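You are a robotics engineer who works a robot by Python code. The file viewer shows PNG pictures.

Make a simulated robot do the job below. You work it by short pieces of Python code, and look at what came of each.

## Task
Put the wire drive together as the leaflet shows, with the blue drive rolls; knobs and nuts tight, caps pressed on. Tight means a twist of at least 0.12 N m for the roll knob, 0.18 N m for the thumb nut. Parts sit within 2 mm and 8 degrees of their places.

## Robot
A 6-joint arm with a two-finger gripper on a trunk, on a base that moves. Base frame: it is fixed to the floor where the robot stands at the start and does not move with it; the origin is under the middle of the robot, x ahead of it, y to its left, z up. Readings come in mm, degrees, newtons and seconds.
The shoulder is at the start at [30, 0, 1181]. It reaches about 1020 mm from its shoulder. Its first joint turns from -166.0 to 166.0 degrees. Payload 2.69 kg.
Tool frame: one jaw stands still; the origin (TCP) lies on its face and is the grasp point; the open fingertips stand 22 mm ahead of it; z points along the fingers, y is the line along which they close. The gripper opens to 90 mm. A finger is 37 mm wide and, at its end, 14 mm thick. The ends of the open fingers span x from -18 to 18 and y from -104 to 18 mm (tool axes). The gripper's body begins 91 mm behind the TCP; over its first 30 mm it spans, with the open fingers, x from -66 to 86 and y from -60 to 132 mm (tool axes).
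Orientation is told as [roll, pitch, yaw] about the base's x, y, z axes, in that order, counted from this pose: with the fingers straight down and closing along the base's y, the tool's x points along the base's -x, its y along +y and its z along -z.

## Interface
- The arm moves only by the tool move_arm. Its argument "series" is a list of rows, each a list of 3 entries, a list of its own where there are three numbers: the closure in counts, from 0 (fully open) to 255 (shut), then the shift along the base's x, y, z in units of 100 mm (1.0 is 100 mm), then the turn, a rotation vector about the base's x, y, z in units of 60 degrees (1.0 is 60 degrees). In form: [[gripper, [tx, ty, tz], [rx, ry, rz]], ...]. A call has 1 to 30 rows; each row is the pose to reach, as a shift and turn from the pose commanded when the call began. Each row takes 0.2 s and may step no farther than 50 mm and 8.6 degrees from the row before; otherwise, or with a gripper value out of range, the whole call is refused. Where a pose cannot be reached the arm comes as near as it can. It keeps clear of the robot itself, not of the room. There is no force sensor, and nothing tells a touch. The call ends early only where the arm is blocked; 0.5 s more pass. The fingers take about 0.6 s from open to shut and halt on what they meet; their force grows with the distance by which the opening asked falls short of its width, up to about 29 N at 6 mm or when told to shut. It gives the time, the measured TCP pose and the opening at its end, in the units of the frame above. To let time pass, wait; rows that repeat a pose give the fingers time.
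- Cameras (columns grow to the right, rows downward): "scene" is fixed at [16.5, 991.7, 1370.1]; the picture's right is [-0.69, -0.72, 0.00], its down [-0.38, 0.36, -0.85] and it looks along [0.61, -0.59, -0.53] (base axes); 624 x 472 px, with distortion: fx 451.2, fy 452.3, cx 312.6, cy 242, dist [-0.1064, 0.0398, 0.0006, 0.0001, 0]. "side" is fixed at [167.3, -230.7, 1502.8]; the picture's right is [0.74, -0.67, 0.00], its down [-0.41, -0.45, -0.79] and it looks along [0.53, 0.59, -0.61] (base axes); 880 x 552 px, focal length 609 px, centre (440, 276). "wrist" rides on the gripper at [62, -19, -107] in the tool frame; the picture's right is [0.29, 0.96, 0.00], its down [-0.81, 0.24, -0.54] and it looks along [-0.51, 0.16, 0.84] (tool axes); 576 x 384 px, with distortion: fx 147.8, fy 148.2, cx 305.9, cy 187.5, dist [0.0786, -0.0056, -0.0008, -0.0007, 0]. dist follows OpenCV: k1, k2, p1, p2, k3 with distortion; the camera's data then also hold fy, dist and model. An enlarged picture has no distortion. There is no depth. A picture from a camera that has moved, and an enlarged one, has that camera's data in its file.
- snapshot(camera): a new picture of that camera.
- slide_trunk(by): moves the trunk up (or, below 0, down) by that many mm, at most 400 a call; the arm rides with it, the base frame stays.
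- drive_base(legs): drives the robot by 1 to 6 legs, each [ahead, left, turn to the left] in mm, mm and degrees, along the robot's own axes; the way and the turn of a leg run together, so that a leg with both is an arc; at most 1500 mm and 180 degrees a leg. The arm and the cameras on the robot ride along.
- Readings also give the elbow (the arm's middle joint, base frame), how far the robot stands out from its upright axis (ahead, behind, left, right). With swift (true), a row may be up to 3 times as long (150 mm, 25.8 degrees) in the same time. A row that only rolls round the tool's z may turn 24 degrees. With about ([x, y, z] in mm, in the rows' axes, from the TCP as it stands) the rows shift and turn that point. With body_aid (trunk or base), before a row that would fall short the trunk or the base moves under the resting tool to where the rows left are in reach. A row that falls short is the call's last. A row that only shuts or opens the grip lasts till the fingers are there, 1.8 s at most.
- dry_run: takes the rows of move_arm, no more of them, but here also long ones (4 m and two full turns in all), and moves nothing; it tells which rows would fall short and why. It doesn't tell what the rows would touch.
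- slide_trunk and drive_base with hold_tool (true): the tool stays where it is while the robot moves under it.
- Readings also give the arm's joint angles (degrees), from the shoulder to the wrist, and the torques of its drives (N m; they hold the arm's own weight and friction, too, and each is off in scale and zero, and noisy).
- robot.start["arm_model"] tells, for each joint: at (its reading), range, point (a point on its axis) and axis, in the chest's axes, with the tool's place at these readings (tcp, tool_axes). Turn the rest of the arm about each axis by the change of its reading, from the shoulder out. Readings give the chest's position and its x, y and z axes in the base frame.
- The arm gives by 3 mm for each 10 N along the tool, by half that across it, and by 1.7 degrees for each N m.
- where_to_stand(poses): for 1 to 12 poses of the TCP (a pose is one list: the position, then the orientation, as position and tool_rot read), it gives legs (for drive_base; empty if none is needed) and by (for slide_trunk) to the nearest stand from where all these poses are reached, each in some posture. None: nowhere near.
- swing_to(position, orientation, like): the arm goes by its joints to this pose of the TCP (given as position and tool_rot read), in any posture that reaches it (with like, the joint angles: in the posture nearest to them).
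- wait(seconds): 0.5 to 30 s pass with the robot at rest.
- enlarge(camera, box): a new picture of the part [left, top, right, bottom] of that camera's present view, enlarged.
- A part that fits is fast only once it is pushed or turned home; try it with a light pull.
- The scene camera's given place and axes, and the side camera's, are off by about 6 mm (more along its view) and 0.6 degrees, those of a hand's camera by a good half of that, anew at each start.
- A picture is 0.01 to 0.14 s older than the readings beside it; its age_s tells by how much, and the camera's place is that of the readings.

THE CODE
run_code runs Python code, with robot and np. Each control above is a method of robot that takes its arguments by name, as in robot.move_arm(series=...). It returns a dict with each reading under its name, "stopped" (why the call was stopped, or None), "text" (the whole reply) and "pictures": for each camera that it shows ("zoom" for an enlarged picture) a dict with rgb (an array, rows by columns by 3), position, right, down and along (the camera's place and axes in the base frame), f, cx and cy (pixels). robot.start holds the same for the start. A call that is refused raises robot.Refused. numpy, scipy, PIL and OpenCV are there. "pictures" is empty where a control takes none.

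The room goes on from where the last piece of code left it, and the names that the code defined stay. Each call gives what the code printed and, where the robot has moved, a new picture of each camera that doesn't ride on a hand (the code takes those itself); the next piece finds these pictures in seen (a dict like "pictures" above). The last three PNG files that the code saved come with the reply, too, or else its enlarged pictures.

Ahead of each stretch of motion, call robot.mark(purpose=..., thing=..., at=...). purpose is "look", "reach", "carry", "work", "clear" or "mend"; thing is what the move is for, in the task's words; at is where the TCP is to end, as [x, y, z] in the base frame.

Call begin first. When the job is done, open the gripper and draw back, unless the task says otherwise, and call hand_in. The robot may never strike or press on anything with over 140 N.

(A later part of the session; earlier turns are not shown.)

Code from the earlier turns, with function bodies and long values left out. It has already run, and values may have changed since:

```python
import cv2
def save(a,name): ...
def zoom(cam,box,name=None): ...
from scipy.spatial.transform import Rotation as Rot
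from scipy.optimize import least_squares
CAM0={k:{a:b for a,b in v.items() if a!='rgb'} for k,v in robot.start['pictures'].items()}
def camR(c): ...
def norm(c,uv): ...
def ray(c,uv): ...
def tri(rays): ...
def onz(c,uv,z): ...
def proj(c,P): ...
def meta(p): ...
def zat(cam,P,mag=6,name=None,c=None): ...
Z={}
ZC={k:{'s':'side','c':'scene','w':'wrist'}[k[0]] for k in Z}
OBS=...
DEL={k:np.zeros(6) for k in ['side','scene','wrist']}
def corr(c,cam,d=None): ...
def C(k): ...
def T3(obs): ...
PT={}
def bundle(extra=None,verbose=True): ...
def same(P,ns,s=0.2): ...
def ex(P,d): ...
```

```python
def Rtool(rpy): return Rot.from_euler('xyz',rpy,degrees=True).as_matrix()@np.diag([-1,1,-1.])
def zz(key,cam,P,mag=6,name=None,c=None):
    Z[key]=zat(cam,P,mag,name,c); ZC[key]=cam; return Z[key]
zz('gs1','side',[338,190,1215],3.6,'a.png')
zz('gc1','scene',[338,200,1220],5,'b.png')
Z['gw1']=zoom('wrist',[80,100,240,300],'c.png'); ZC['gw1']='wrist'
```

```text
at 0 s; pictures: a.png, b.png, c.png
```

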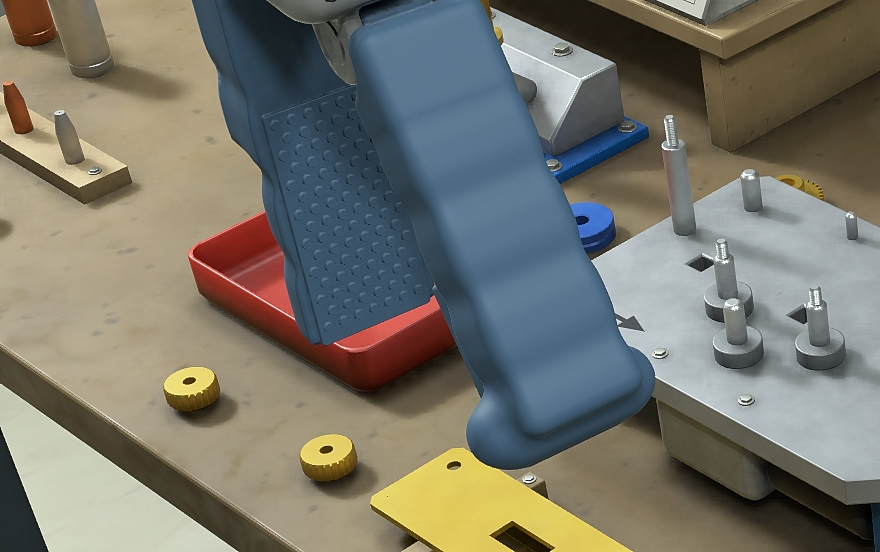

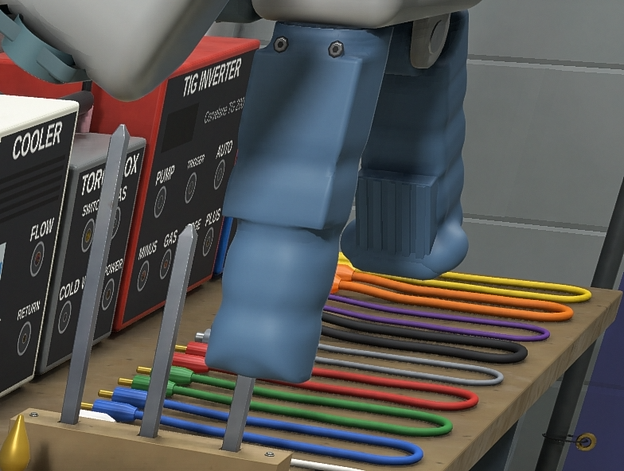

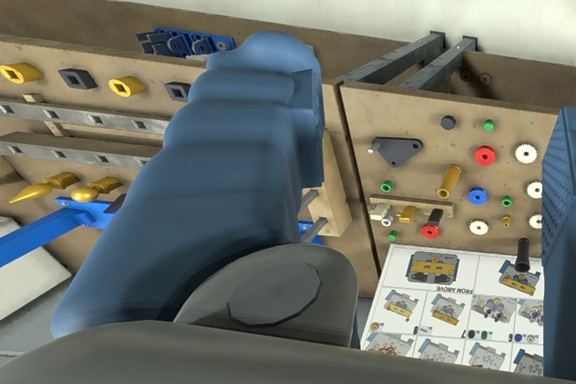

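```python
p0=np.array(robot.start['position']);R0=Rtool(robot.start['tool_rot'])
def totool(P,p=p0,R=R0): return (np.array(P)-p)@R
for o in [dict(gc1=(432,183),gw1=(314,107)),dict(gc1=(428,255),gw1=(312,69)),dict(gc1=(359,175),gw1=(323,184)),dict(gc1=(356,243),gw1=(322,150)),dict(gc1=(438,30),gw1=(275,288))]:
    p,e=T3(o); print(totool(p).round(1),np.round(e,1))
def onplane(c,uv,p,n):
    o,d=ray(c,uv); return o+d*((p-o)@n)/(d@n)
for uv in [(320,344),(263,116),(432,298)]:
    print(totool(onplane(C('gs1'),uv,p0,R0[:,1])).round(1))
zz('gw2','wrist',p0+R0@[0,0,0],3.2,'a.png')
zz('gw3','wrist',p0+R0@[0,-90,0],6,'b.png')
```

```text
[ 17.1 -69.  -32.3] [0.5 0.5]
[ 15.7 -86.1  -5.1] [0.2 0.2]
[ -9.3 -69.2 -31.9] [0.3 0.3]
[-12.6 -84.2  -7. ] [2.1 2.1]
[ 15.6 -44.6 -82.8] [1.4 1.4]
[19.7  0.  19.2]
[ 18.8   0.  -46.3]
[-11.6   0.   19.5]
at 0 s; pictures: a.png, b.png
```

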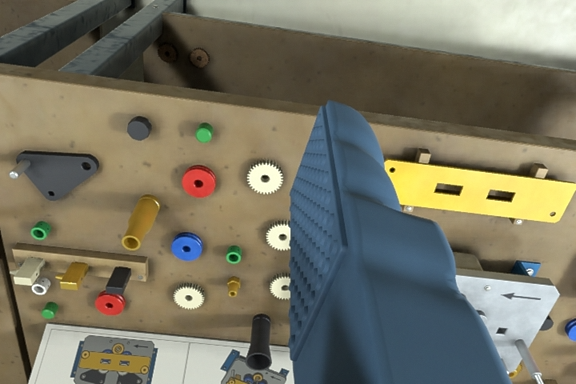

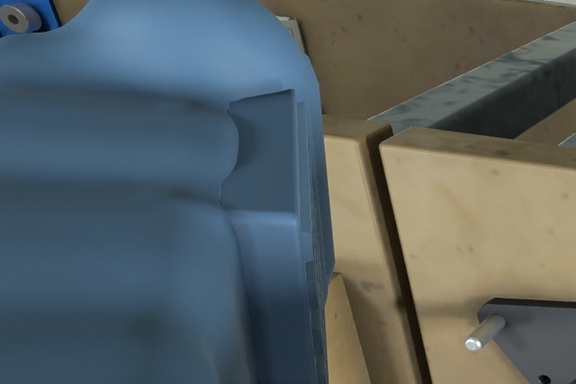

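```python
ZT=798.3
for uv in [(0,160),(560,545)]: print('edge',onz(C('s5'),uv,ZT).round(0))
cw=corr(CAM0['wrist'],'wrist')
for uv in [(285,77),(265,72),(305,68),(238,35),(325,40),(228,5),(333,5)]: print('base',onz(cw,uv,60).round(0),onz(cw,uv,150).round(0))
for uv in [(253,119),(270,122),(415,144)]: print('leg',onz(cw,uv,0).round(0))
for uv in [(201,143),(570,188)]: print('corner',onz(cw,uv,ZT).round(0))
p,e=T3(dict(gs1=(497,435),gc1=(447,248),gw1=(272,68)));print(totool(p).round(1),e)
p,e=T3(dict(gs1=(628,378),gc1=(362,243)));print(totool(p).round(1),e)
zoom('scene',[400,200,624,472],'a.png')
zoom('wrist',[180,0,440,170],'b.png')
print(robot.where_to_stand(poses=[[850,37,830,0,0,0],[900,480,830,0,0,0],[780,710,830,0,0,0],[430,780,830,0,0,0],[516,193,830,0,0,0],[820,620,950,0,0,0]]))
```

```text
edge [416. 621. 798.]
edge [454. 384. 798.]
base [249.  66.  60.] [251.  77. 150.]
base [265. -62.  60.] [266. -41. 150.]
base [168. 179.  60.] [176. 182. 150.]
base [ 154. -228.   60.] [ 163. -195.  150.]
base [ 20. 257.  60.] [ 38. 255. 150.]
base [  62. -278.   60.] [  77. -242.  150.]
base [-108.  252.   60.] [-80. 250. 150.]
leg [ 577. -129.    0.]
leg [557.   2.   0.]
leg [ 378. 1217.    0.]
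corner [519. -67. 798.]
corner [ 313. 1200.  798.]
[ 17.  -96.2  -7.2] [np.float64(2.2694897523426887), np.float64(1.1773768381905563), np.float64(3.3779780107117494)]
[-13.7 -96.   -4.6] [np.float64(0.9741044447538759), np.float64(0.9741044447539365)]
{'stopped': None, 'text': 'legs: [[225.0, 225.0, 0.0], [0.0, 0.0, 15.0]]\nby: 100.0', 'legs': [[225.0, 225.0, 0.0], [0.0, 0.0, 15.0]], 'by': 100.0, 'pictures': {}}
at 0 s; pictures: scene, side, a.png, b.png
```

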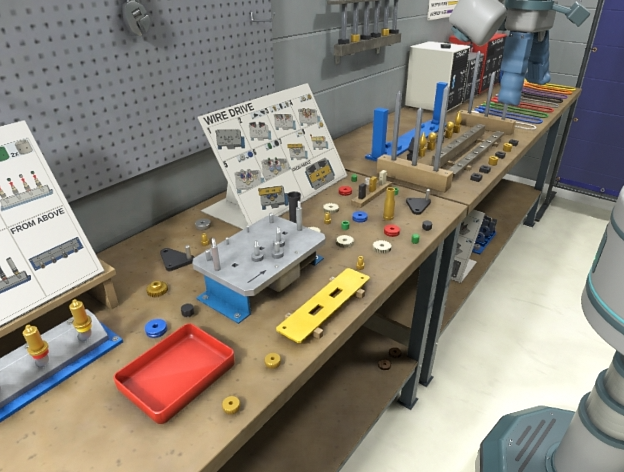

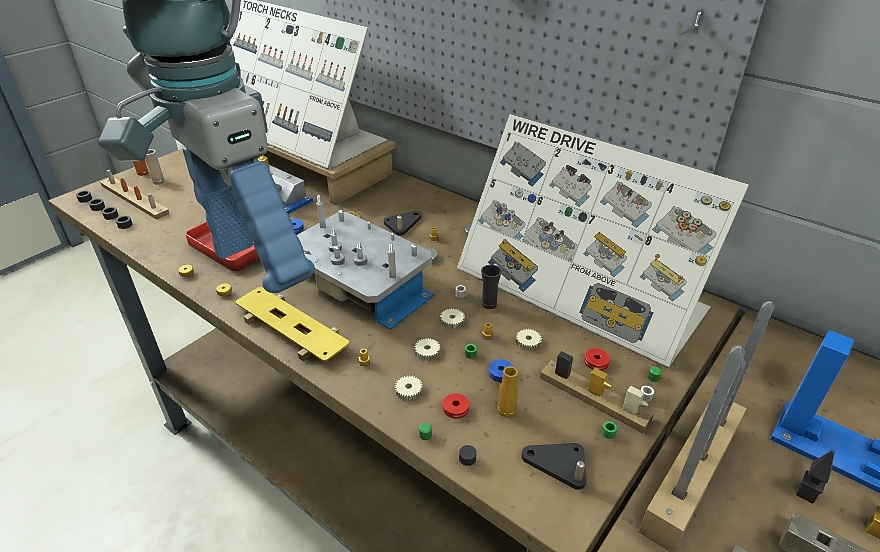

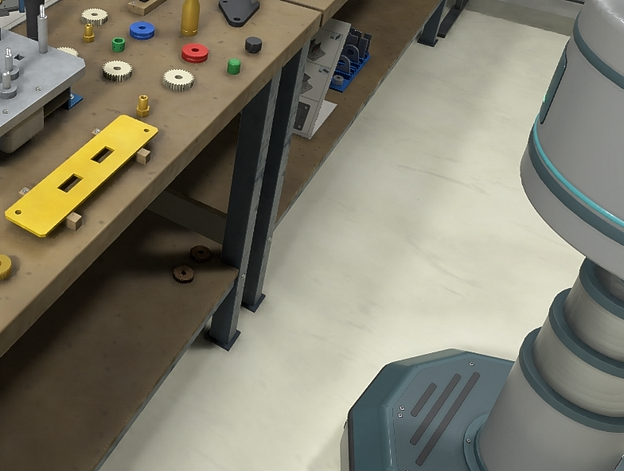

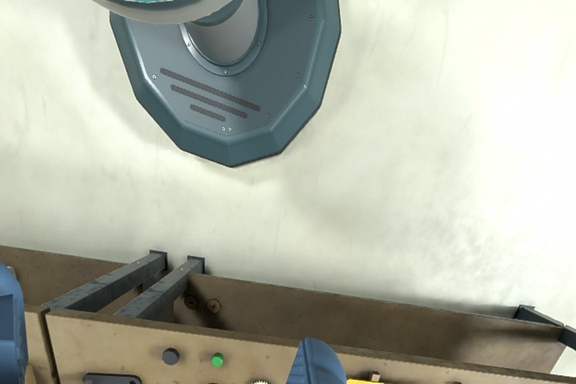

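```python
cs=corr(CAM0['side'],'side');cc=corr(CAM0['scene'],'scene')
def t2(a,b):
    p,e=tri([ray(cs,a),ray(cc,b)]);return p.round(0),np.round(e,1)
print('leaf TL',t2((510,115),(197,117)),'TR',t2((748,185),(307,83)),'BR',t2((668,366),(346,174)),'BL',onz(cs,(458,267),ZT).round(0))
print('blacknoz',t2((491,271),(293,196)))
print('rod1',t2((738,346),(424,109)),'rod2',t2((768,302),(400,90)))
print('torch leaf TR',t2((365,27),(24,121)),'BR',t2((328,168),(104,270)))
print('stand corner',onz(C('c5'),(8,397),ZT).round(0),onz(C('c5'),(50,375),ZT).round(0),T3(dict(c5=(8,397),s1=(297,97))))
print('neck',t2((262,157),(76,302)))
print('steel1',onz(C('c1'),(163,103),ZT+12).round(1),'steel2~',onz(C('s1'),(852,385),ZT+12).round(1))
print('knobB',onz(C('c5'),(425,384),815.6).round(1))
print('brassgear',T3(dict(c5=(256,257),s1=(394,149))))
print('blueL',T3(dict(w3=(385,152),s1=(50,208))))
print('nut2',onz(C('c7'),(189,395),812.4).round(1))
print('hex',onz(C('c1'),(170,176),ZT+28).round(0), onz(C('c5'),(490,190),ZT).round(0))
zz('s6','side',[850,540,810],6,'a.png')
zz('c8','scene',[720,760,815],6,'b.png')
zz('s7','side',[640,20,820],6,'c.png')
```

```text
leaf TL (array([ 969.,  472., 1062.]), array([0.8, 0.8])) TR (array([1035.,   57., 1064.]), array([0.9, 0.9])) BR (array([887.,  33., 807.]), array([2.5, 2.5])) BL [827. 453. 798.]
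blacknoz (array([791., 335., 871.]), array([0.4, 0.4]))
rod1 (array([ 722.,  -91., 1029.]), array([10., 10.])) rod2 (array([ 797.,  -84., 1060.]), array([1.5, 1.5]))
torch leaf TR (array([ 923.,  841., 1149.]), array([0.6, 0.6])) BR (array([780., 815., 889.]), array([0.1, 0.1]))
stand corner [782. 823. 798.] [784. 807. 798.] (array([792.05090003, 820.86176465, 790.04083868]), [np.float64(0.7781964105450769), np.float64(0.7781964105452337)])
neck (array([673., 895., 922.]), array([0.5, 0.5]))
steel1 [934.1 515.4 810.3] steel2~ [803.4 513.7 810.3]
knobB [662.5 718.3 815.6]
brassgear (array([772.54839937, 726.98696449, 816.67967433]), [np.float64(0.07448388201334098), np.float64(0.0744838820135821)])
blueL (array([668.40892057, 792.39120703, 804.71797758]), [np.float64(0.7758924172932906), np.float64(0.7758924172934821)])
nut2 [427.3 783.5 812.4]
hex [855. 559. 826.] [772. 627. 798.]
at 0 s; pictures: a.png, b.png, c.png
```

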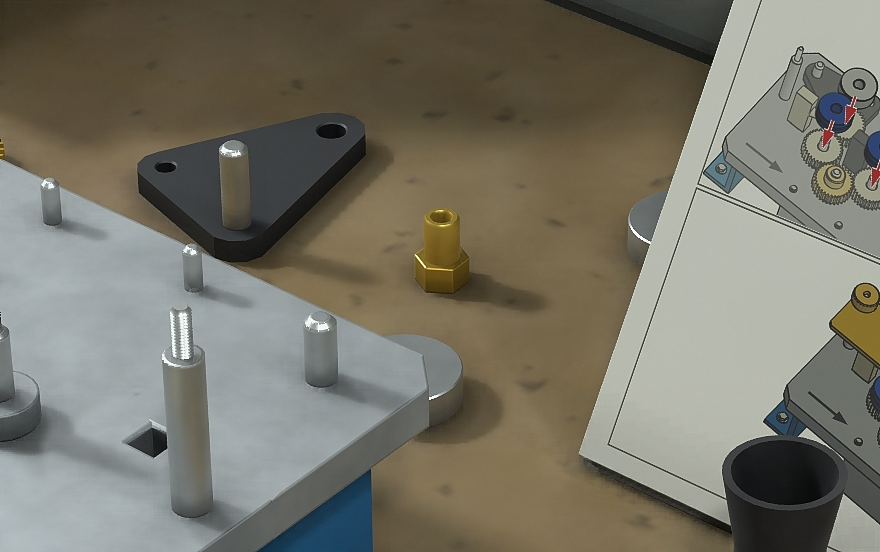

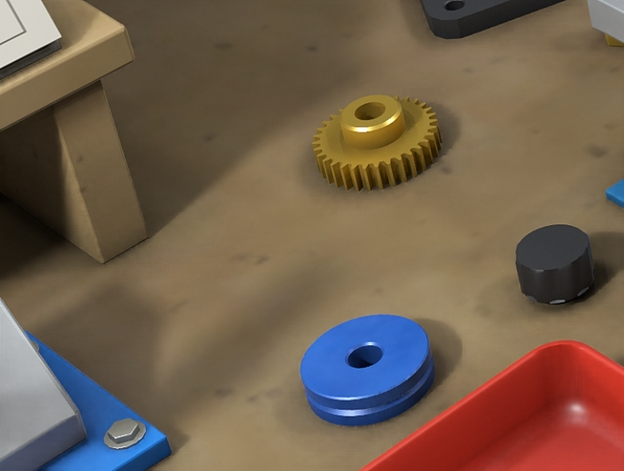

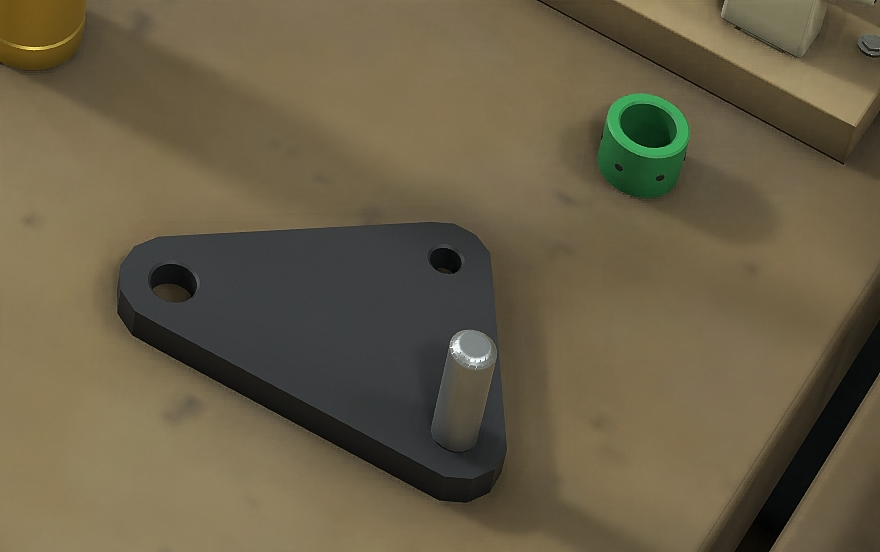

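```python
OBS['aNpin']=dict(s7=(473,348),gw3=(473,345)); OBS['aNbig']['s7']=(174,282); OBS['aNsm']['s7']=(446,259.5)
OBS['brass']=dict(c5=(256,257),s1=(394,149),c8=(370,110))
OBS['blueL']=dict(w3=(385,152),s1=(50,209),c8=(365,355))
OBS['nut1']['gs1']=(326,449); OBS['nut2']=dict(c7=(189,395),gs1=(189,380)); OBS['brL']['gs1']=(454,465.5)
def ex(P,d):
    return same(P,['g1','g2','g3','g4'])+same(P,['blueR','redA','redB','blueL'])+same(P,['aFbig','aFsm','aNbig','aNsm'])+same(P,['capA','capB'],.4)+same(P,['postL','postR'],.4)+same(P,['nut1','nut2'])+same(P,['aNpin','aFpin'],.4)
s=bundle(ex,False)
for n in ['aNpin','brass','blueL','nut1','nut2','brL']: print(n,PT[n].round(1),[round(float(np.linalg.norm(proj(C(k),PT[n])[0]-uv)),1) for k,uv in OBS[n].items()])
def zon(k,P,uv):
    o,d=ray(C(k),uv); p,e=tri([(o,d),(np.array([P[0],P[1],0.]),np.array([0,0,1.]))]); return round(p[2],1)
def mm(k,P,px):
    c=C(k); return round(px*((np.array(P)-c['position'])@c['along'])/c['f'],1)
O=(PT['postL']+PT['postR'])/2
d=PT['bigL']-PT['bigR']; TH=np.degrees(np.arctan2(d[1],d[0]))-90; print('TH',TH,O)
def Rz(a): return Rot.from_euler('z',a,degrees=True).as_matrix()
ZP=873.3
def topl(P): return (np.array(P)-[O[0],O[1],ZP])@Rz(TH)
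def frpl(q): return Rz(TH)@np.array(q,float)+[O[0],O[1],ZP]
for n in ['postL','postR','bigL','bigR','smL','smR','shL','shR','shM']: print(n,topl(PT[n]).round(1))
print('shR collar top',zon('s1',PT['shR'],(445,411)),'shoulder',zon('s1',PT['shR'],(439,349)),'collar d',mm('s1',PT['shR'],83),'shaft d',mm('s1',PT['shR'],35),'thr',mm('s1',PT['shR'],21))
print('post shoulder',zon('s1',PT['postR'],(630,372)),'d',mm('s1',PT['postR'],43),'thr',mm('s1',PT['postR'],22),'base',zon('s1',PT['postR'],(639,521)))
print('big d',mm('s1',PT['bigR'],33),'small',mm('s1',PT['smR'],20),'aN big hole',mm('s7',PT['aNbig'],46),mm('s7',PT['aNbig'],52),'sm',mm('s7',PT['aNbig'],30),mm('s7',PT['aNbig'],36),'pin',mm('s7',PT['aNpin'],48))
print('gear',mm('s3',PT['g2'],157),'hole',mm('s3',PT['g2'],37),mm('s3',PT['g2'],41),'roll',mm('s2',PT['redB'],153),mm('s2',PT['redB'],41),'cap',mm('s4',PT['capA'],63),'knob',mm('s4',PT['knobA'],87),'nut',mm('c7',PT['nut1'],92),'hub',mm('c8',PT['brass'],61))
for nm,uvs in dict(L=[(219,284),(252,264),(250,297)],M=[(388,368),(420,349)],R=[(568,459),(597,438),(600,476)]).items(): print(nm,[topl(onz(C('s1'),uv,ZP)).round(1) for uv in uvs])
for uv in [(328,354),(355,340),(379,355),(352,371)]: print(topl(onz(C('c1'),uv,ZP)).round(1))
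for uv in [(321,303),(342,291),(364,303),(342,316)]: print(topl(onz(C('c2'),uv,ZP)).round(1))
for a,b in [((236,19),(230,193)),((308,55),(256,177)),((286,78),(274,183)),((213,43),(248,199))]: print('black',T3(dict(s2=a,c3=b))[0].round(1))
for a,b in [((438,120),(294,151)),((514,156),(319,137)),((492,183),(337,142)),((415,147),(312,157))]: print('brass',T3(dict(s2=a,c3=b))[0].round(1))
for a,b in [((652,227),(355,111)),((732,266),(379,99)),((713,298),(397,104)),((630,258),(373,117))]: print('beige',T3(dict(s2=a,c3=b))[0].round(1))
print('holder',T3(dict(s2=(112,146),c3=(244,298))),T3(dict(s2=(176,74),c3=(185,282))))
```

```text
{'side': array([-2.75,  1.69,  0.26, -0.11,  0.16, -0.01]), 'scene': array([-5.7 ,  0.26,  6.47,  0.3 ,  0.42, -0.2 ]), 'wrist': array([-0.78, -0.12, -2.73, -0.08,  0.02,  0.26])}
aNpin [614.4   1.3 837.7] [0.4, 0.9]
brass [772.4 726.9 816.3] [0.4, 0.1, 0.3]
blueL [664.4 784.9 809.7] [1.6, 1.3, 0.7]
nut1 [453.5 680.8 812.4] [0.4, 0.7, 0.5]
nut2 [426.8 783.4 812.5] [0.3, 0.4]
brL [492.9 620.7 816.1] [0.1, 0.5, 0.2]
TH 9.134104028903138 [654.78750493 540.94076599 940.74990677]
postL [ 16.  104.2  67.6]
postR [ -16.  -104.2   67.3]
bigL [54.2 92.2 21.7]
bigR [ 54.2 -92.4  21.3]
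smL [66.1 29.8 14.4]
smR [ 65.9 -30.   14.2]
shL [-20.   32.2  40.2]
shR [-20.1 -32.2  39.7]
shM [-44.   -0.4  30.7]
shR collar top 882.1 shoulder 904.0 collar d 23.8 shaft d 10.0 thr 6.0
post shoulder 925.2 d 11.7 thr 6.0 base 873.6
big d 9.7 small 6.1 aN big hole 10.5 11.8 sm 6.8 8.2 pin 10.3
gear 42.6 hole 10.0 11.1 roll 40.7 10.9 cap 17.7 knob 23.6 nut 26.3 hub 21.5
L [array([-7.3, 79.8,  0. ]), array([ 6.9, 80.2,  0. ]), array([-6.3, 67. ,  0. ])]
M [array([-6.7,  6.2,  0. ]), array([6.5, 5.8, 0. ])]
R [array([ -6.6, -67.8,   0. ]), array([  6.3, -67.3,   0. ]), array([ -6.9, -80.7,   0. ])]
[ 7.5 79.1  0. ]
[ 6.3 68.2  0. ]
[-6.1 69.6  0. ]
[-5.6 81.2  0. ]
[  6.2 -69.7   0. ]
[  5.6 -80.7   0. ]
[ -6.2 -78.9   0. ]
[ -5.7 -67.3   0. ]
black [744.9 140.4 851.4]
black [747.4 119.8 852. ]
black [737.4 118.7 851.8]
black [734.7 139.3 851.1]
brass [754.1  84.9 851.6]
brass [756.4  64.6 852.2]
brass [746.1  63.3 852. ]
brass [743.7  83.7 851. ]
beige [762.8  29.4 852.2]
beige [764.9   9.3 852.5]
beige [754.7   7.4 851.8]
beige [752.3  27.9 851.3]
holder (array([720.52134007, 155.11814672, 811.88904077]), [np.float64(0.5547749418695007), np.float64(0.5547749418693765)]) (array([752.25070423, 160.57453034, 811.26621037]), [np.float64(0.38981568052334226), np.float64(0.3898156805233135)])
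at 0 s; pictures: none, as the robot has not moved
```

```python
robot.mark(purpose='reach',thing='right black arm',at=[538,610,1196])
r=robot.drive_base(legs=[[200,370,0]])
print(r['text'])
LAST=r
```

```text
time_s: 2.4
position: [538.0, 608.4, 1195.9]
tool_rot: [-0.2, 0.2, -0.2]
width: 90.1
joint angles: [-38.0, 0.4, 0.0, 119.3, 0.0, 60.3, 38.0]
joint torques: [0.64, -13.76, 0.04, -10.23, 0.05, 0.07, -0.04]
elbow: [261.5, 391.6, 1587.2]
trunk travel left (down, up): [-250.0, 290.0]
robot x, y, heading: [202.4, 367.6, -0.1]
stands out: [417.0, 270.0, 385.0, 270.0]
chest position: [202.9, 371.3, 1180.1]
chest axes: [[1.0, -0.005, -0.0026], [0.005, 1.0, -0.0031], [0.0026, 0.0031, 1.0]]
at 2 s; pictures: scene, side
```

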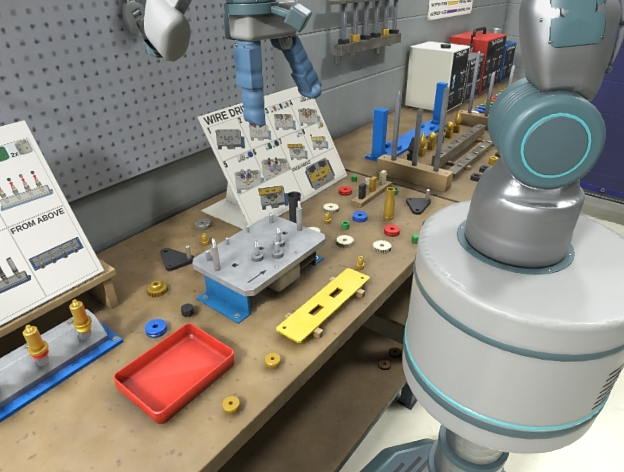

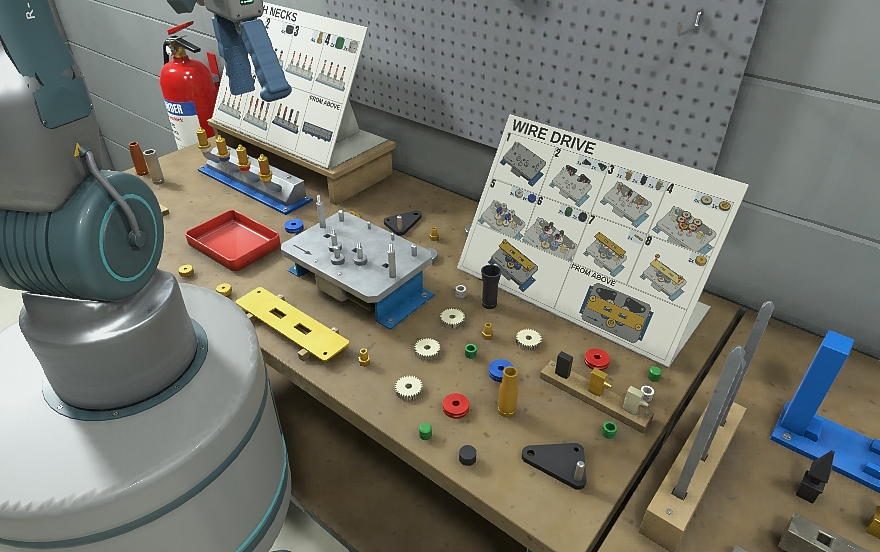

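```python
POSE={}
def wnow():
    r=robot.snapshot(camera='wrist'); return r
r=wnow(); print(r['text']); WC=meta(r['pictures']['wrist'])
zz('w4','wrist',[680,520,880],5,'a.png',c=WC)
zz('w5','wrist',[850,560,810],6,'b.png',c=WC)
Z['gc2']=zoom('scene',[130,0,330,135],'c.png');ZC['gc2']='scene'
p1=np.array(LAST['position']);R1=Rtool(LAST['tool_rot'])
print(totool(WC['position'],p1,R1),camR(WC)@R1)
print(totool(CAM0['wrist']['position']),camR(CAM0['wrist'])@R0)
```

```text
taken
[  60.7071399   -19.08232372 -106.42277993] [[ 2.86742911e-01  9.58007391e-01 -5.84823825e-04]
 [-8.08638762e-01  2.41707694e-01 -5.36358783e-01]
 [-5.13694321e-01  1.54269990e-01  8.43989878e-01]]
[  62.01588335  -17.66303491 -106.23091551] [[ 0.28682335  0.95798139 -0.00200542]
 [-0.80794783  0.24077686 -0.5378167 ]
 [-0.51473554  0.15587867  0.84305941]]
at 2 s; pictures: a.png, b.png, c.png
```

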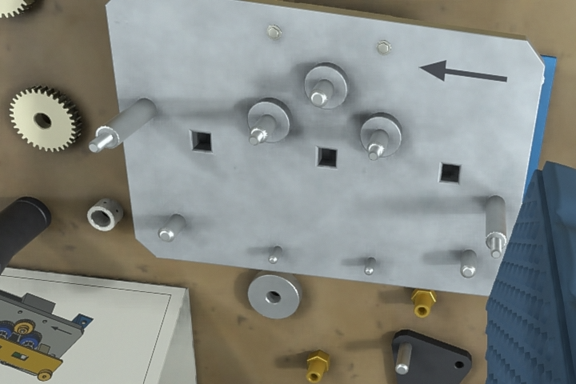

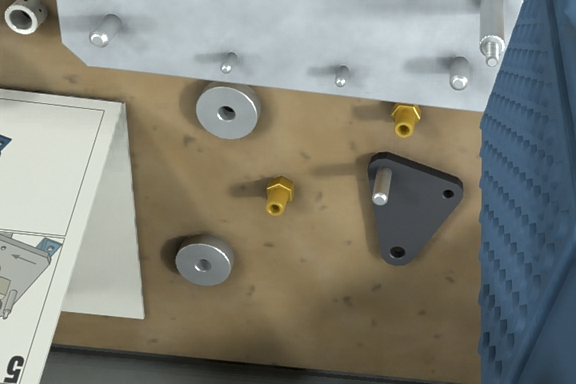

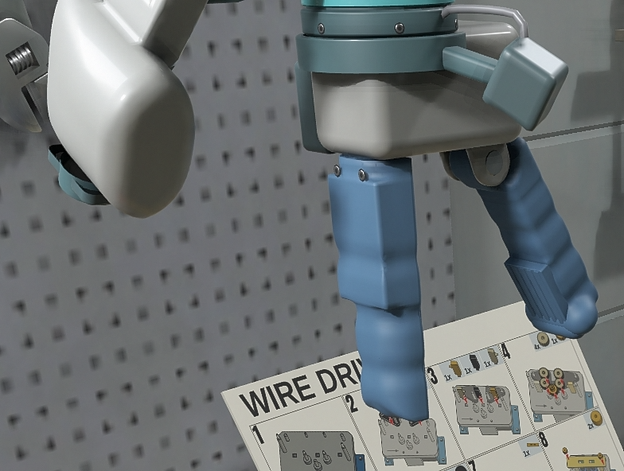

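```python
add={'postR':dict(w4=(95,148)),'postL':dict(w4=(497.5,254),w5=(492.5,61)),'bigR':dict(w4=(164.5,234.5),w5=(97,39)),'bigL':dict(w4=(467.5,271.5),w5=(458,82)),
'smR':dict(w4=(272.5,259.5),w5=(226.5,69)),'smL':dict(w4=(368.5,271),w5=(340,82.5)),'shR':dict(w4=(254.5,137.5)),'shL':dict(w4=(372.5,154.5)),'shM':dict(w4=(318.5,99.5)),
'arrow':dict(w4=(419,67.5)),'scr2':dict(w4=(274,32)),'scr1':dict(w4=(383.5,47.5)),'g3':dict(w4=(41.5,120.5)),'aFpin':dict(w4=(402,369),w5=(379.5,199)),'aFbig':dict(w5=(397.5,252.5)),'aFsm':dict(w5=(448.5,194),w4=(458.5,364.5)),
'steel1':dict(w5=(203,265),c1=(163,103)),'hex1':dict(w5=(275.5,209.5),c1=(170,176),s6=(441,216))}
for n,o in add.items(): OBS.setdefault(n,{}).update(o)
def showres(keys):
    for k in keys:
        print(k,{n:(proj(C(k),PT[n])[0]-OBS[n][k]).round(1).tolist() for n in OBS if k in OBS[n] and n in PT})
s=bundle(ex,False); showres(['w4','w5','w1','w2','s1'])
print(onz(C('w5'),(227,113),810.2))
```

```text
{'side': array([-3.64,  1.71,  2.15, -0.11,  0.21,  0.02]), 'scene': array([-3.52, -0.06,  8.3 ,  0.3 ,  0.46, -0.17]), 'wrist': array([-0.74,  0.07, -2.7 , -0.15, -0.03,  0.3 ])}
w4 {'postL': [-1.0, -0.7], 'postR': [-0.3, -1.0], 'bigL': [0.5, 0.2], 'bigR': [0.5, 0.9], 'smL': [-0.2, 0.2], 'smR': [0.3, 0.1], 'shL': [1.1, 0.9], 'shR': [-0.6, 1.9], 'shM': [-1.0, -0.8], 'aFpin': [-0.6, 0.2], 'aFsm': [0.8, -0.1], 'scr1': [0.1, -0.1], 'scr2': [-0.1, 0.2], 'arrow': [0.4, -0.5], 'g3': [0.9, -0.2]}
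w5 {'postL': [0.2, 0.1], 'bigL': [0.8, 1.0], 'bigR': [0.3, 0.6], 'smL': [-0.1, -0.1], 'smR': [-0.7, -0.5], 'aFpin': [-0.2, 0.3], 'aFbig': [0.0, -0.6], 'aFsm': [-0.1, -0.4], 'steel1': [-0.1, -0.2], 'hex1': [-1.1, -0.9]}
w1 {'g1': [0.3, 0.5], 'g2': [0.9, -0.1], 'g3': [-0.6, -0.6], 'g4': [0.3, 0.2], 'blueR': [-0.3, -0.0], 'redA': [0.2, 0.1], 'redB': [0.2, 0.2], 'hscr': [0.8, 0.1], 'aNbig': [0.3, -0.2], 'capA': [-0.9, 1.9], 'noz': [-0.2, 0.6]}
w2 {'scr1': [0.8, 0.1], 'arrow': [-0.1, -1.1], 'brR': [-0.1, -0.5], 'brL': [-0.1, -0.5], 'bs1': [0.6, 0.1], 'bs2': [0.2, 0.4], 'w1a': [-4.2, -0.3], 'w1b': [-0.9, -0.7], 'w1c': [2.3, -0.5], 'w1d': [0.1, 0.3], 'w2a': [-2.4, -0.1], 'w2b': [-1.0, -0.6], 'w2c': [0.9, -1.0], 'w2d': [0.6, 0.2], 'nut1': [0.4, 0.5]}
s1 {'postL': [0.2, 0.5], 'postR': [0.1, -0.4], 'bigL': [0.3, -0.3], 'bigR': [-0.3, 0.9], 'smL': [-0.3, 0.4], 'smR': [-0.3, 0.9], 'shL': [0.1, 0.2], 'shR': [-0.1, -0.7], 'shM': [-0.4, 0.6], 'aFpin': [-0.0, 0.0], 'aFbig': [0.4, -0.4], 'aFsm': [0.2, -0.7], 'scr1': [0.5, -0.4], 'scr2': [0.0, -0.2], 'arrow': [0.4, -0.5], 'brass': [-0.0, 0.1], 'blueL': [-1.3, 0.3]}
[800.39695919 513.85202843 810.2       ]
at 2 s; pictures: none, as the robot has not moved
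```

```python
def Ryaw(psi): return Rz(psi)@np.diag([-1,1,-1.])
class S: pass
S.p=np.array(LAST['position'],float); S.psi=-0.2; S.g=0; S.tilt=np.zeros(3)
LOG=[]
def cnt(w): return int(round(np.clip(255*(1-w/90.),0,255)))
def plan(wps,blend=25,acc=500,wmax=40):
    """wps: list of (pos, psi, grip counts, vmax). returns absolute rows (pos,psi,g)"""
    N=[np.r_[S.p,S.psi,S.g]]+[np.r_[np.array(w[0],float),w[1],w[2]] for w in wps]; V=[w[3] for w in wps]
    L=lambda a,b: max(np.linalg.norm(b[:3]-a[:3]),abs(b[3]-a[3])*1.0,1e-6)
    pts=[];vs=[]
    prev=N[0]
    for i in range(1,len(N)):
        a,b=N[i-1],N[i]
        if i<len(N)-1:
            c=N[i+1]; bl=wps[i-1][4] if len(wps[i-1])>4 else blend
            r1=min(bl/L(a,b),.5 if i>1 else .8); r2=min(bl/L(b,c),.5 if i<len(N)-2 else .8)
            e=b+(a-b)*r1; f=b+(c-b)*r2
        else: e=b
        for t in np.linspace(0,1,60,endpoint=False): pts.append(prev+(e-prev)*t);vs.append(V[i-1])
        if i<len(N)-1:
            for t in np.linspace(0,1,30,endpoint=False): pts.append((1-t)**2*e+2*t*(1-t)*b+t*t*f);vs.append(V[i-1]*(1-t)+V[i]*t)
            prev=f
    pts.append(N[-1]);vs.append(V[-1]);pts=np.array(pts);vs=np.array(vs,float)
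    d=np.diff(pts,axis=0); dl=np.linalg.norm(d[:,:3],axis=1)
    ds=np.maximum(np.maximum(dl,np.abs(d[:,3])*3.0),1e-7)
    lim=np.minimum(vs[:-1]*ds/np.maximum(dl,1e-9),wmax*ds/np.maximum(np.abs(d[:,3]),1e-9))
    lim=np.where(ds<1e-6,vs[:-1],lim)
    v=np.r_[0,np.minimum(lim[1:],lim[:-1]),0]
    for i in range(1,len(v)): v[i]=min(v[i],np.sqrt(v[i-1]**2+2*acc*ds[i-1]))
    for i in range(len(v)-2,-1,-1): v[i]=min(v[i],np.sqrt(v[i+1]**2+2*acc*ds[i]))
    t=np.r_[0,np.cumsum(2*ds/np.maximum(v[1:]+v[:-1],1e-3))]
    n=max(1,int(np.ceil(t[-1]/0.2))); ts=np.arange(1,n+1)*t[-1]/n
    return np.stack([np.interp(ts,t,pts[:,j]) for j in range(5)],1)
def torows(A,tilt=None,p=None,psi=None):
    p=S.p if p is None else p; psi=S.psi if psi is None else psi
    rows=[];n=len(A)
    for i,a in enumerate(A):
        rv=np.array([0,0,np.radians(a[3]-psi)])
        if tilt is not None:
            R=Rot.from_rotvec(np.radians(tilt)*(i+1)/n)*Rot.from_rotvec(rv); r2=R.as_rotvec()
            if abs(rv[2])>3.0: r2=rv
            rv=r2
        rows.append([int(round(a[4])),[float(x) for x in (a[:3]-p)/100],[float(x) for x in np.degrees(rv)/60]])
    return rows
def run(A,tilt=None,quiet=False,**kw):
    global LAST
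    A=np.array(A,float)
    while len(A):
        B,A=A[:30],A[30:]
        r=robot.move_arm(series=torows(B,tilt),**kw); tilt=None
        S.p=B[-1,:3].copy();S.psi=B[-1,3];S.g=int(round(B[-1,4]));LAST=r
        LOG.append((S.p.copy(),S.psi,S.g,r['position'],r['tool_rot'],r['width'],r['joint torques'],r['joint angles']))
        if r['stopped']: print('STOPPED',r['stopped'],r['text']);break
    if not quiet: print('t',r['time_s'],'cmd',S.p.round(1),round(S.psi,1),S.g,'| err',(np.array(r['position'])-S.p).round(1),'rot',r['tool_rot'],'w',r['width'],'tq',r['joint torques'],'j7',r['joint angles'][6])
    return r
def go(wps,tilt=None,**kw): return run(plan(wps,**kw),tilt)
def dry(A):
    A=np.array(A); 
    if len(A)>30: A=A[np.round(np.linspace(0,len(A)-1,30)).astype(int)]
    print(robot.dry_run(series=torows(A))['text'])
def tcp_for(P,psi,off):
    """TCP position so that tool point off sits at P"""
    return np.array(P,float)-Ryaw(psi)@np.array(off,float)
pinF=PT['aFpin'];print(pinF)
H=tcp_for([pinF[0],pinF[1],863],-63,[0,-8,22])
A=plan([([H[0]-15,H[1],1010],-63,cnt(28),240,60),(H,-63,cnt(28),200)])
print(A.round(0)); dry(A)
```

```text
[816.92478291 620.99300755 839.4284437 ]
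[[ 546.  609. 1190.   -2.    5.]
 [ 570.  610. 1174.   -8.   20.]
 [ 603.  612. 1151.  -15.   42.]
 [ 637.  614. 1128.  -23.   64.]
 [ 671.  616. 1105.  -31.   86.]
 [ 705.  618. 1082.  -39.  108.]
 [ 738.  620. 1059.  -47.  130.]
 [ 772.  622. 1034.  -54.  152.]
 [ 800.  624. 1001.  -60.  169.]
 [ 814.  625.  962.  -63.  176.]
 [ 819.  625.  923.  -63.  176.]
 [ 823.  625.  895.  -63.  176.]
 [ 824.  625.  885.  -63.  176.]]
every row is in reach
at 2 s; pictures: scene, side
```

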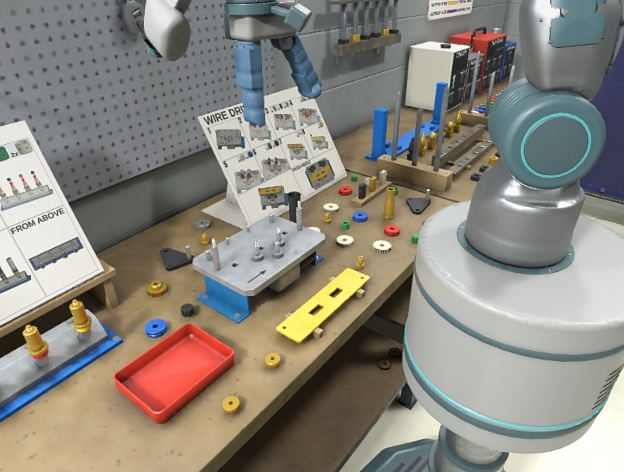

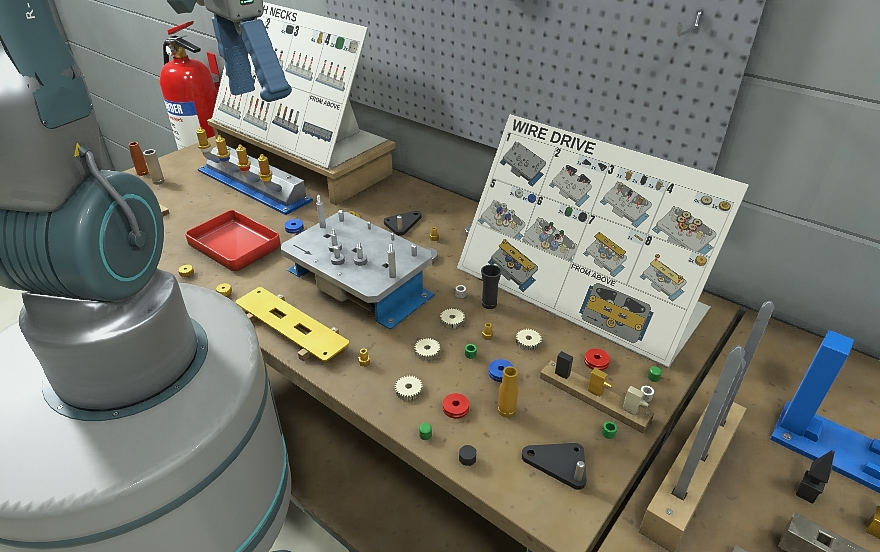

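```python
wall=onz(C('w5'),(300,362),799); print('wall',wall)
assert wall[0]>1020
robot.mark(purpose='reach',thing='right black arm',at=H.round(0).tolist())
r=run(A)
def wcam():
    global WC
    r=robot.snapshot(camera='wrist'); WC=meta(r['pictures']['wrist']); return r['pictures']['wrist']
def Wz(key,tp,mag=3,name=None):
    """wrist zoom centred on a tool-frame point"""
    wcam(); P=S.p+Ryaw(S.psi)@np.array(tp,float); p=zz(key,'wrist',P,mag,name,c=WC); POSE[key]=(S.p.copy(),S.psi,S.g,LAST['position'],LAST['tool_rot'],LAST['width']); return p
Wz('w6',[0,-10,25],2.5,'a.png')
zz('gs2','side',S.p+[0,0,-5],4.5,'b.png');zz('gc3','scene',S.p+[0,0,-5],4.5,'c.png')
```

```text
wall [1019.06473247  600.12663939  799.        ]
Traceback (most recent call last):
  File "code23", line 2, in <module>
    assert wall[0]>1020
           ^^^^^^^^^^^^
AssertionError
at 2 s; pictures: none, as the robot has not moved
```

```python
cs=corr(CAM0['side'],'side');cc=corr(CAM0['scene'],'scene')
Z['gc4']=zoom('scene',[110,0,270,90],'a.png');ZC['gc4']='scene'
Z['ws']=zoom('side',[600,0,880,400],'b.png');ZC['ws']='side'
Z['wc']=zoom('scene',[230,0,470,200],'c.png');ZC['wc']='scene'
```

```text
at 2 s; pictures: a.png, b.png, c.png
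```

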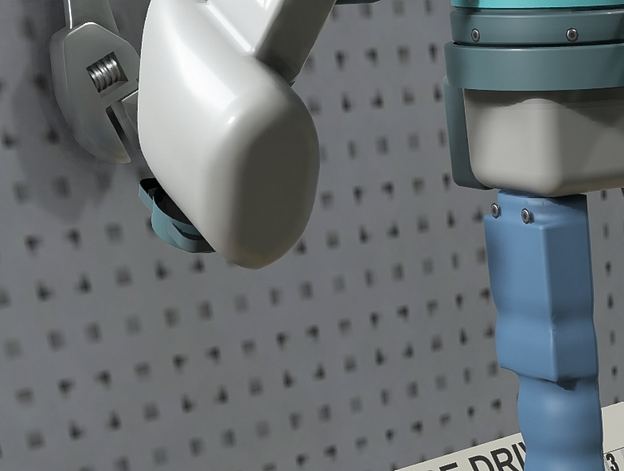

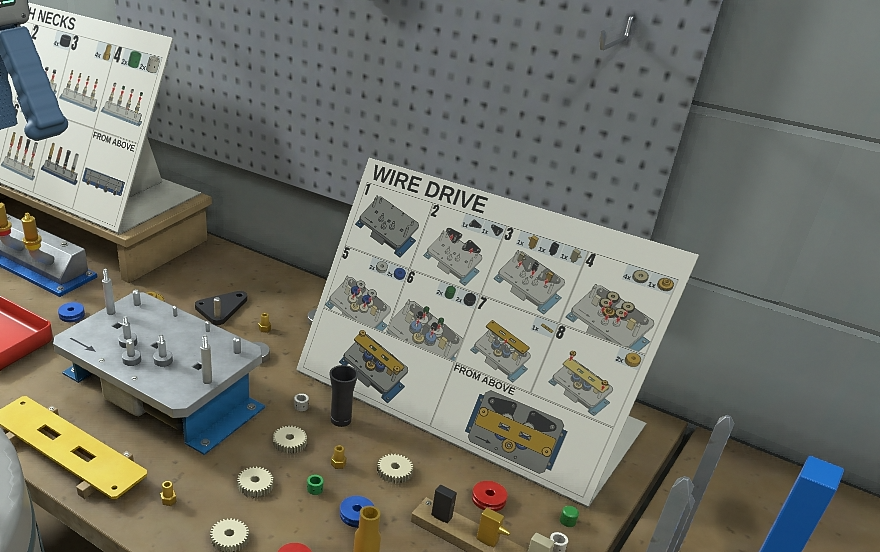

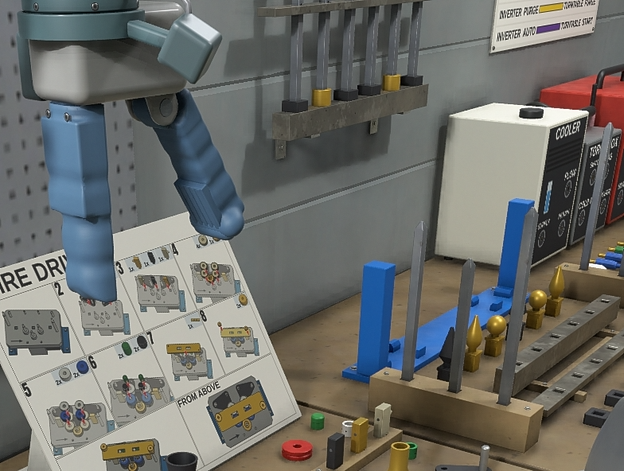

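```python
def tray(k,uv,p,R):
    o,d=ray(C(k),uv); return (o-p)@R, d@R
for a,b in [((243,268),(87,100)),((190,252),(66,84))]:
    print(tri([tray('gc4',a,p1,R1),tray('gc1',b,p0,R0)]))
Z['gc0']=dict(robot.start['pictures']['scene']);ZC['gc0']='scene'
for a,b in [((243,268),(480,43)),((230,140),(478,17)),((165,215),(461,33))]:
    print('h',tri([tray('gc4',a,p1,R1),tray('gc0',b,p0,R0)]))
print(T3(dict(wc=(420,222),ws=(728,417))),T3(dict(wc=(531,208),ws=(685,479))))
for uv in [(407,378),(456,390),(504,403)]: print(onz(C('wc'),uv,840).round(0))
print(t2((698,14),(146,49)))
print(totool(T3(dict(gc2=(527,83),ws=(0,0)))[0],p1,R1) if 0 else '')
r=wnow(); save(cv2.resize(r['pictures']['wrist']['rgb'],None,fx=1.6,fy=1.6,interpolation=cv2.INTER_CUBIC),'a.png')
```

```text
(array([-24.12398017, 112.06195341, -73.82732722]), [np.float64(0.4309780579736312), np.float64(0.43097805797365657)])
(array([-22.33642727, 129.85772624, -80.62582337]), [np.float64(0.055639519986728524), np.float64(0.055639519986729426)])
h (array([ -7.13505939, 120.4453529 , -78.46235117]), [np.float64(2.024906347317368), np.float64(2.0249063473173807)])
h (array([ -21.30696987,  110.43294413, -111.92732321]), [np.float64(0.889729168821684), np.float64(0.8897291688216252)])
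h (array([-33.15912635, 130.81746255, -91.16251181]), [np.float64(0.7305044061007199), np.float64(0.7305044061006924)])
(array([ 800.06672809,  -83.01519336, 1055.88061224]), [np.float64(0.5702257625974091), np.float64(0.5702257625970681)]) (array([ 661.52422645, -104.87895045, 1090.99850091]), [np.float64(0.7366084940166124), np.float64(0.736608494016999)])
[ 815. -106.  840.]
[ 742. -119.  840.]
[ 672. -127.  840.]
(array([1400.,  377., 1172.]), array([7.2, 7.2]))
at 2 s; pictures: a.png
```

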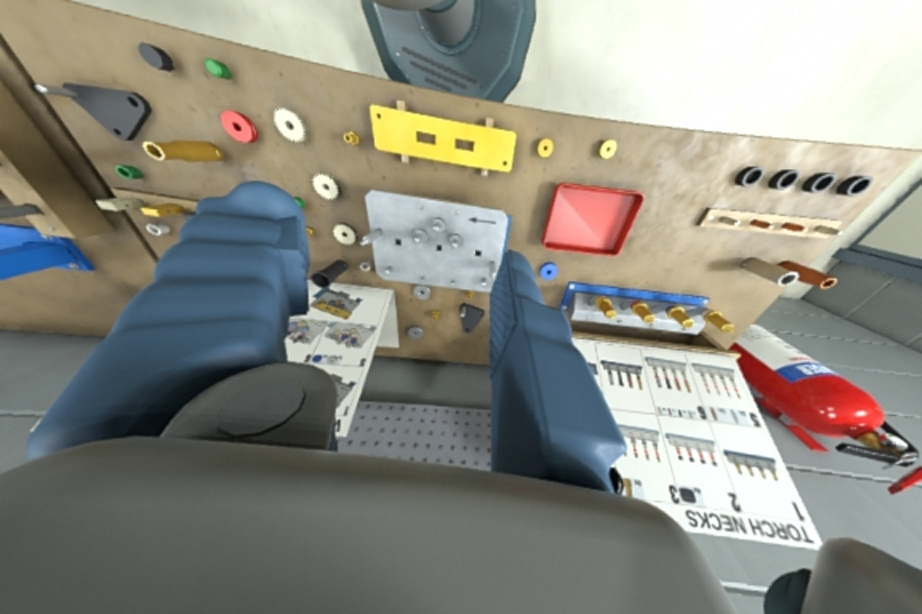

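```python
robot.mark(purpose='reach',thing='right black arm',at=H.round(0).tolist())
r=run(A)
def wcam():
    global WC
    r=robot.snapshot(camera='wrist'); WC=meta(r['pictures']['wrist']); return r['pictures']['wrist']
def Wz(key,tp,mag=3,name=None):
    """wrist zoom centred on a tool-frame point"""
    wcam(); P=S.p+Ryaw(S.psi)@np.array(tp,float); p=zz(key,'wrist',P,mag,name,c=WC); POSE[key]=(S.p.copy(),S.psi,S.g,LAST['position'],LAST['tool_rot'],LAST['width']); return p
Wz('w6',[0,-10,25],2.5,'a.png')
zz('gs2','side',S.p+[0,0,-5],4.5,'b.png');zz('gc3','scene',S.p+[0,0,-5],4.5,'c.png')
```

```text
t 6.3 cmd [824.1 624.6 885. ] -63.0 176 | err [ 0.1 -1.2  0.7] rot [-0.4, 0.2, -63.0] w 27.8 tq [-0.05, -30.31, 0.17, -8.95, 0.06, -0.05, -0.01] j7 86.2
at 6 s; pictures: scene, side, a.png, b.png, c.png
```

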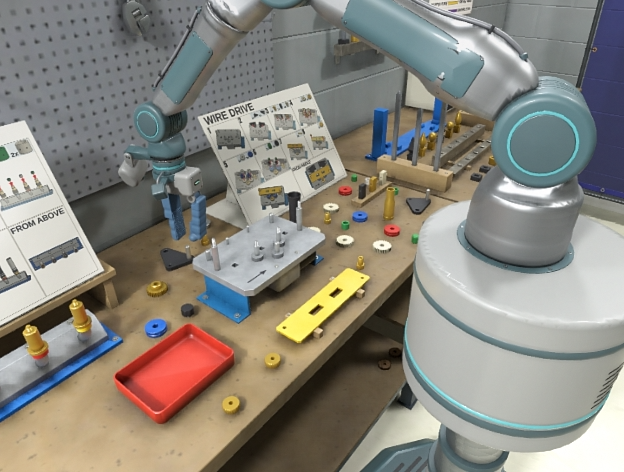

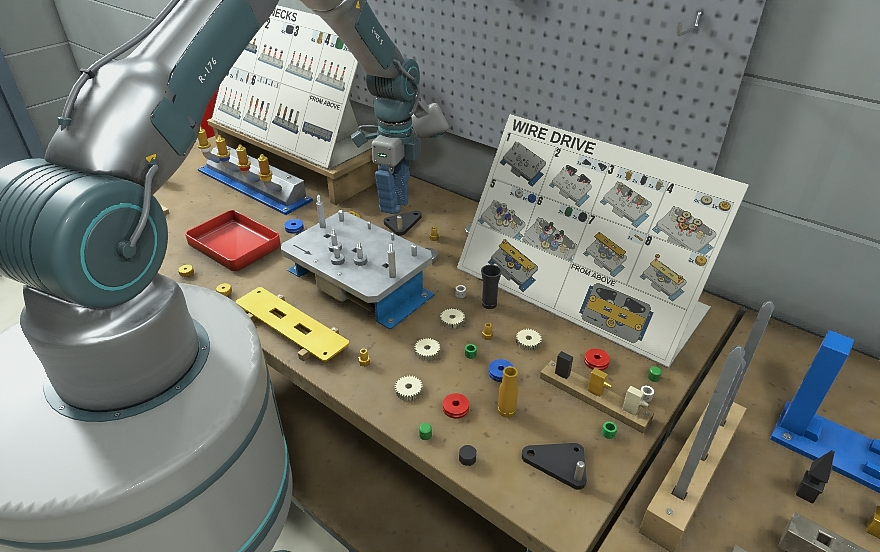

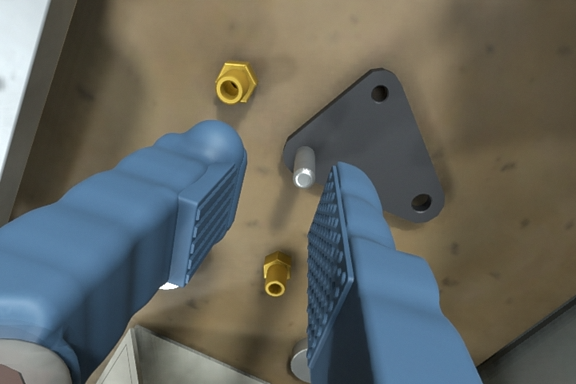

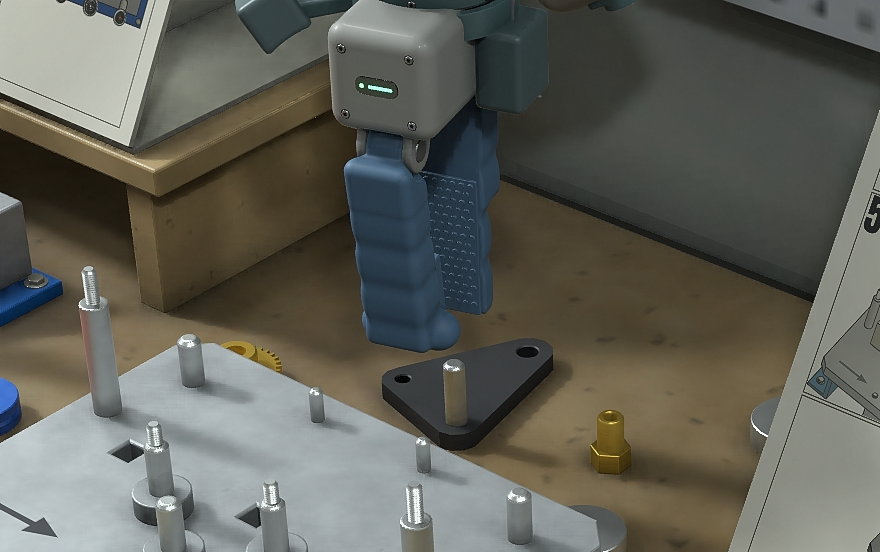

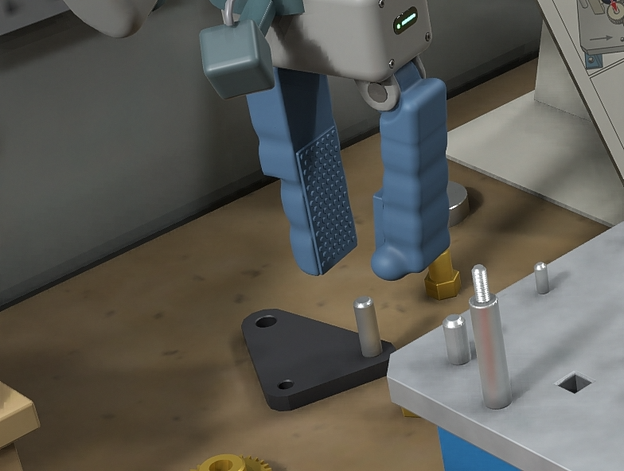

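```python
pr=np.array(LAST['position']);Rr=Rtool(LAST['tool_rot'])
print(totool(WC['position'],pr,Rr),(camR(WC)@Rr).round(4))
print(totool(WC['position'],S.p,Ryaw(S.psi)))
print(LAST['text'])
Wz('w7',[0,-12,15],5,'a.png')
zz('gs3','side',S.p+[-10,0,-15],6,'b.png');zz('gc5','scene',S.p+[-10,0,-15],6,'c.png')
```

```text
[  61.55705562  -18.18017184 -108.1615008 ] [[ 2.854e-01  9.584e-01  4.000e-04]
 [-8.091e-01  2.412e-01 -5.359e-01]
 [-5.137e-01  1.526e-01  8.443e-01]]
[  60.0204592   -17.84960761 -109.2       ]
time_s: 6.3
position: [824.2, 623.4, 885.7]
tool_rot: [-0.4, 0.2, -63.0]
width: 27.8
joint angles: [-23.6, 56.3, 0.0, 80.4, 0.2, 43.5, 86.2]
joint torques: [-0.05, -30.31, 0.17, -8.95, 0.06, -0.05, -0.01]
elbow: [559.8, 508.7, 1368.0]
joints allow a turn about the tool's z of: [80.0, -260.0]
trunk travel left (down, up): [-250.0, 290.0]
robot x, y, heading: [199.0, 369.9, -0.3]
stands out: [781.0, 270.0, 345.0, 270.0]
chest position: [203.9, 369.3, 1180.5]
chest axes: [[1.0, -0.0048, -0.0036], [0.0048, 1.0, -0.0014], [0.0036, 0.0014, 1.0]]
at 6 s; pictures: a.png, b.png, c.png
```

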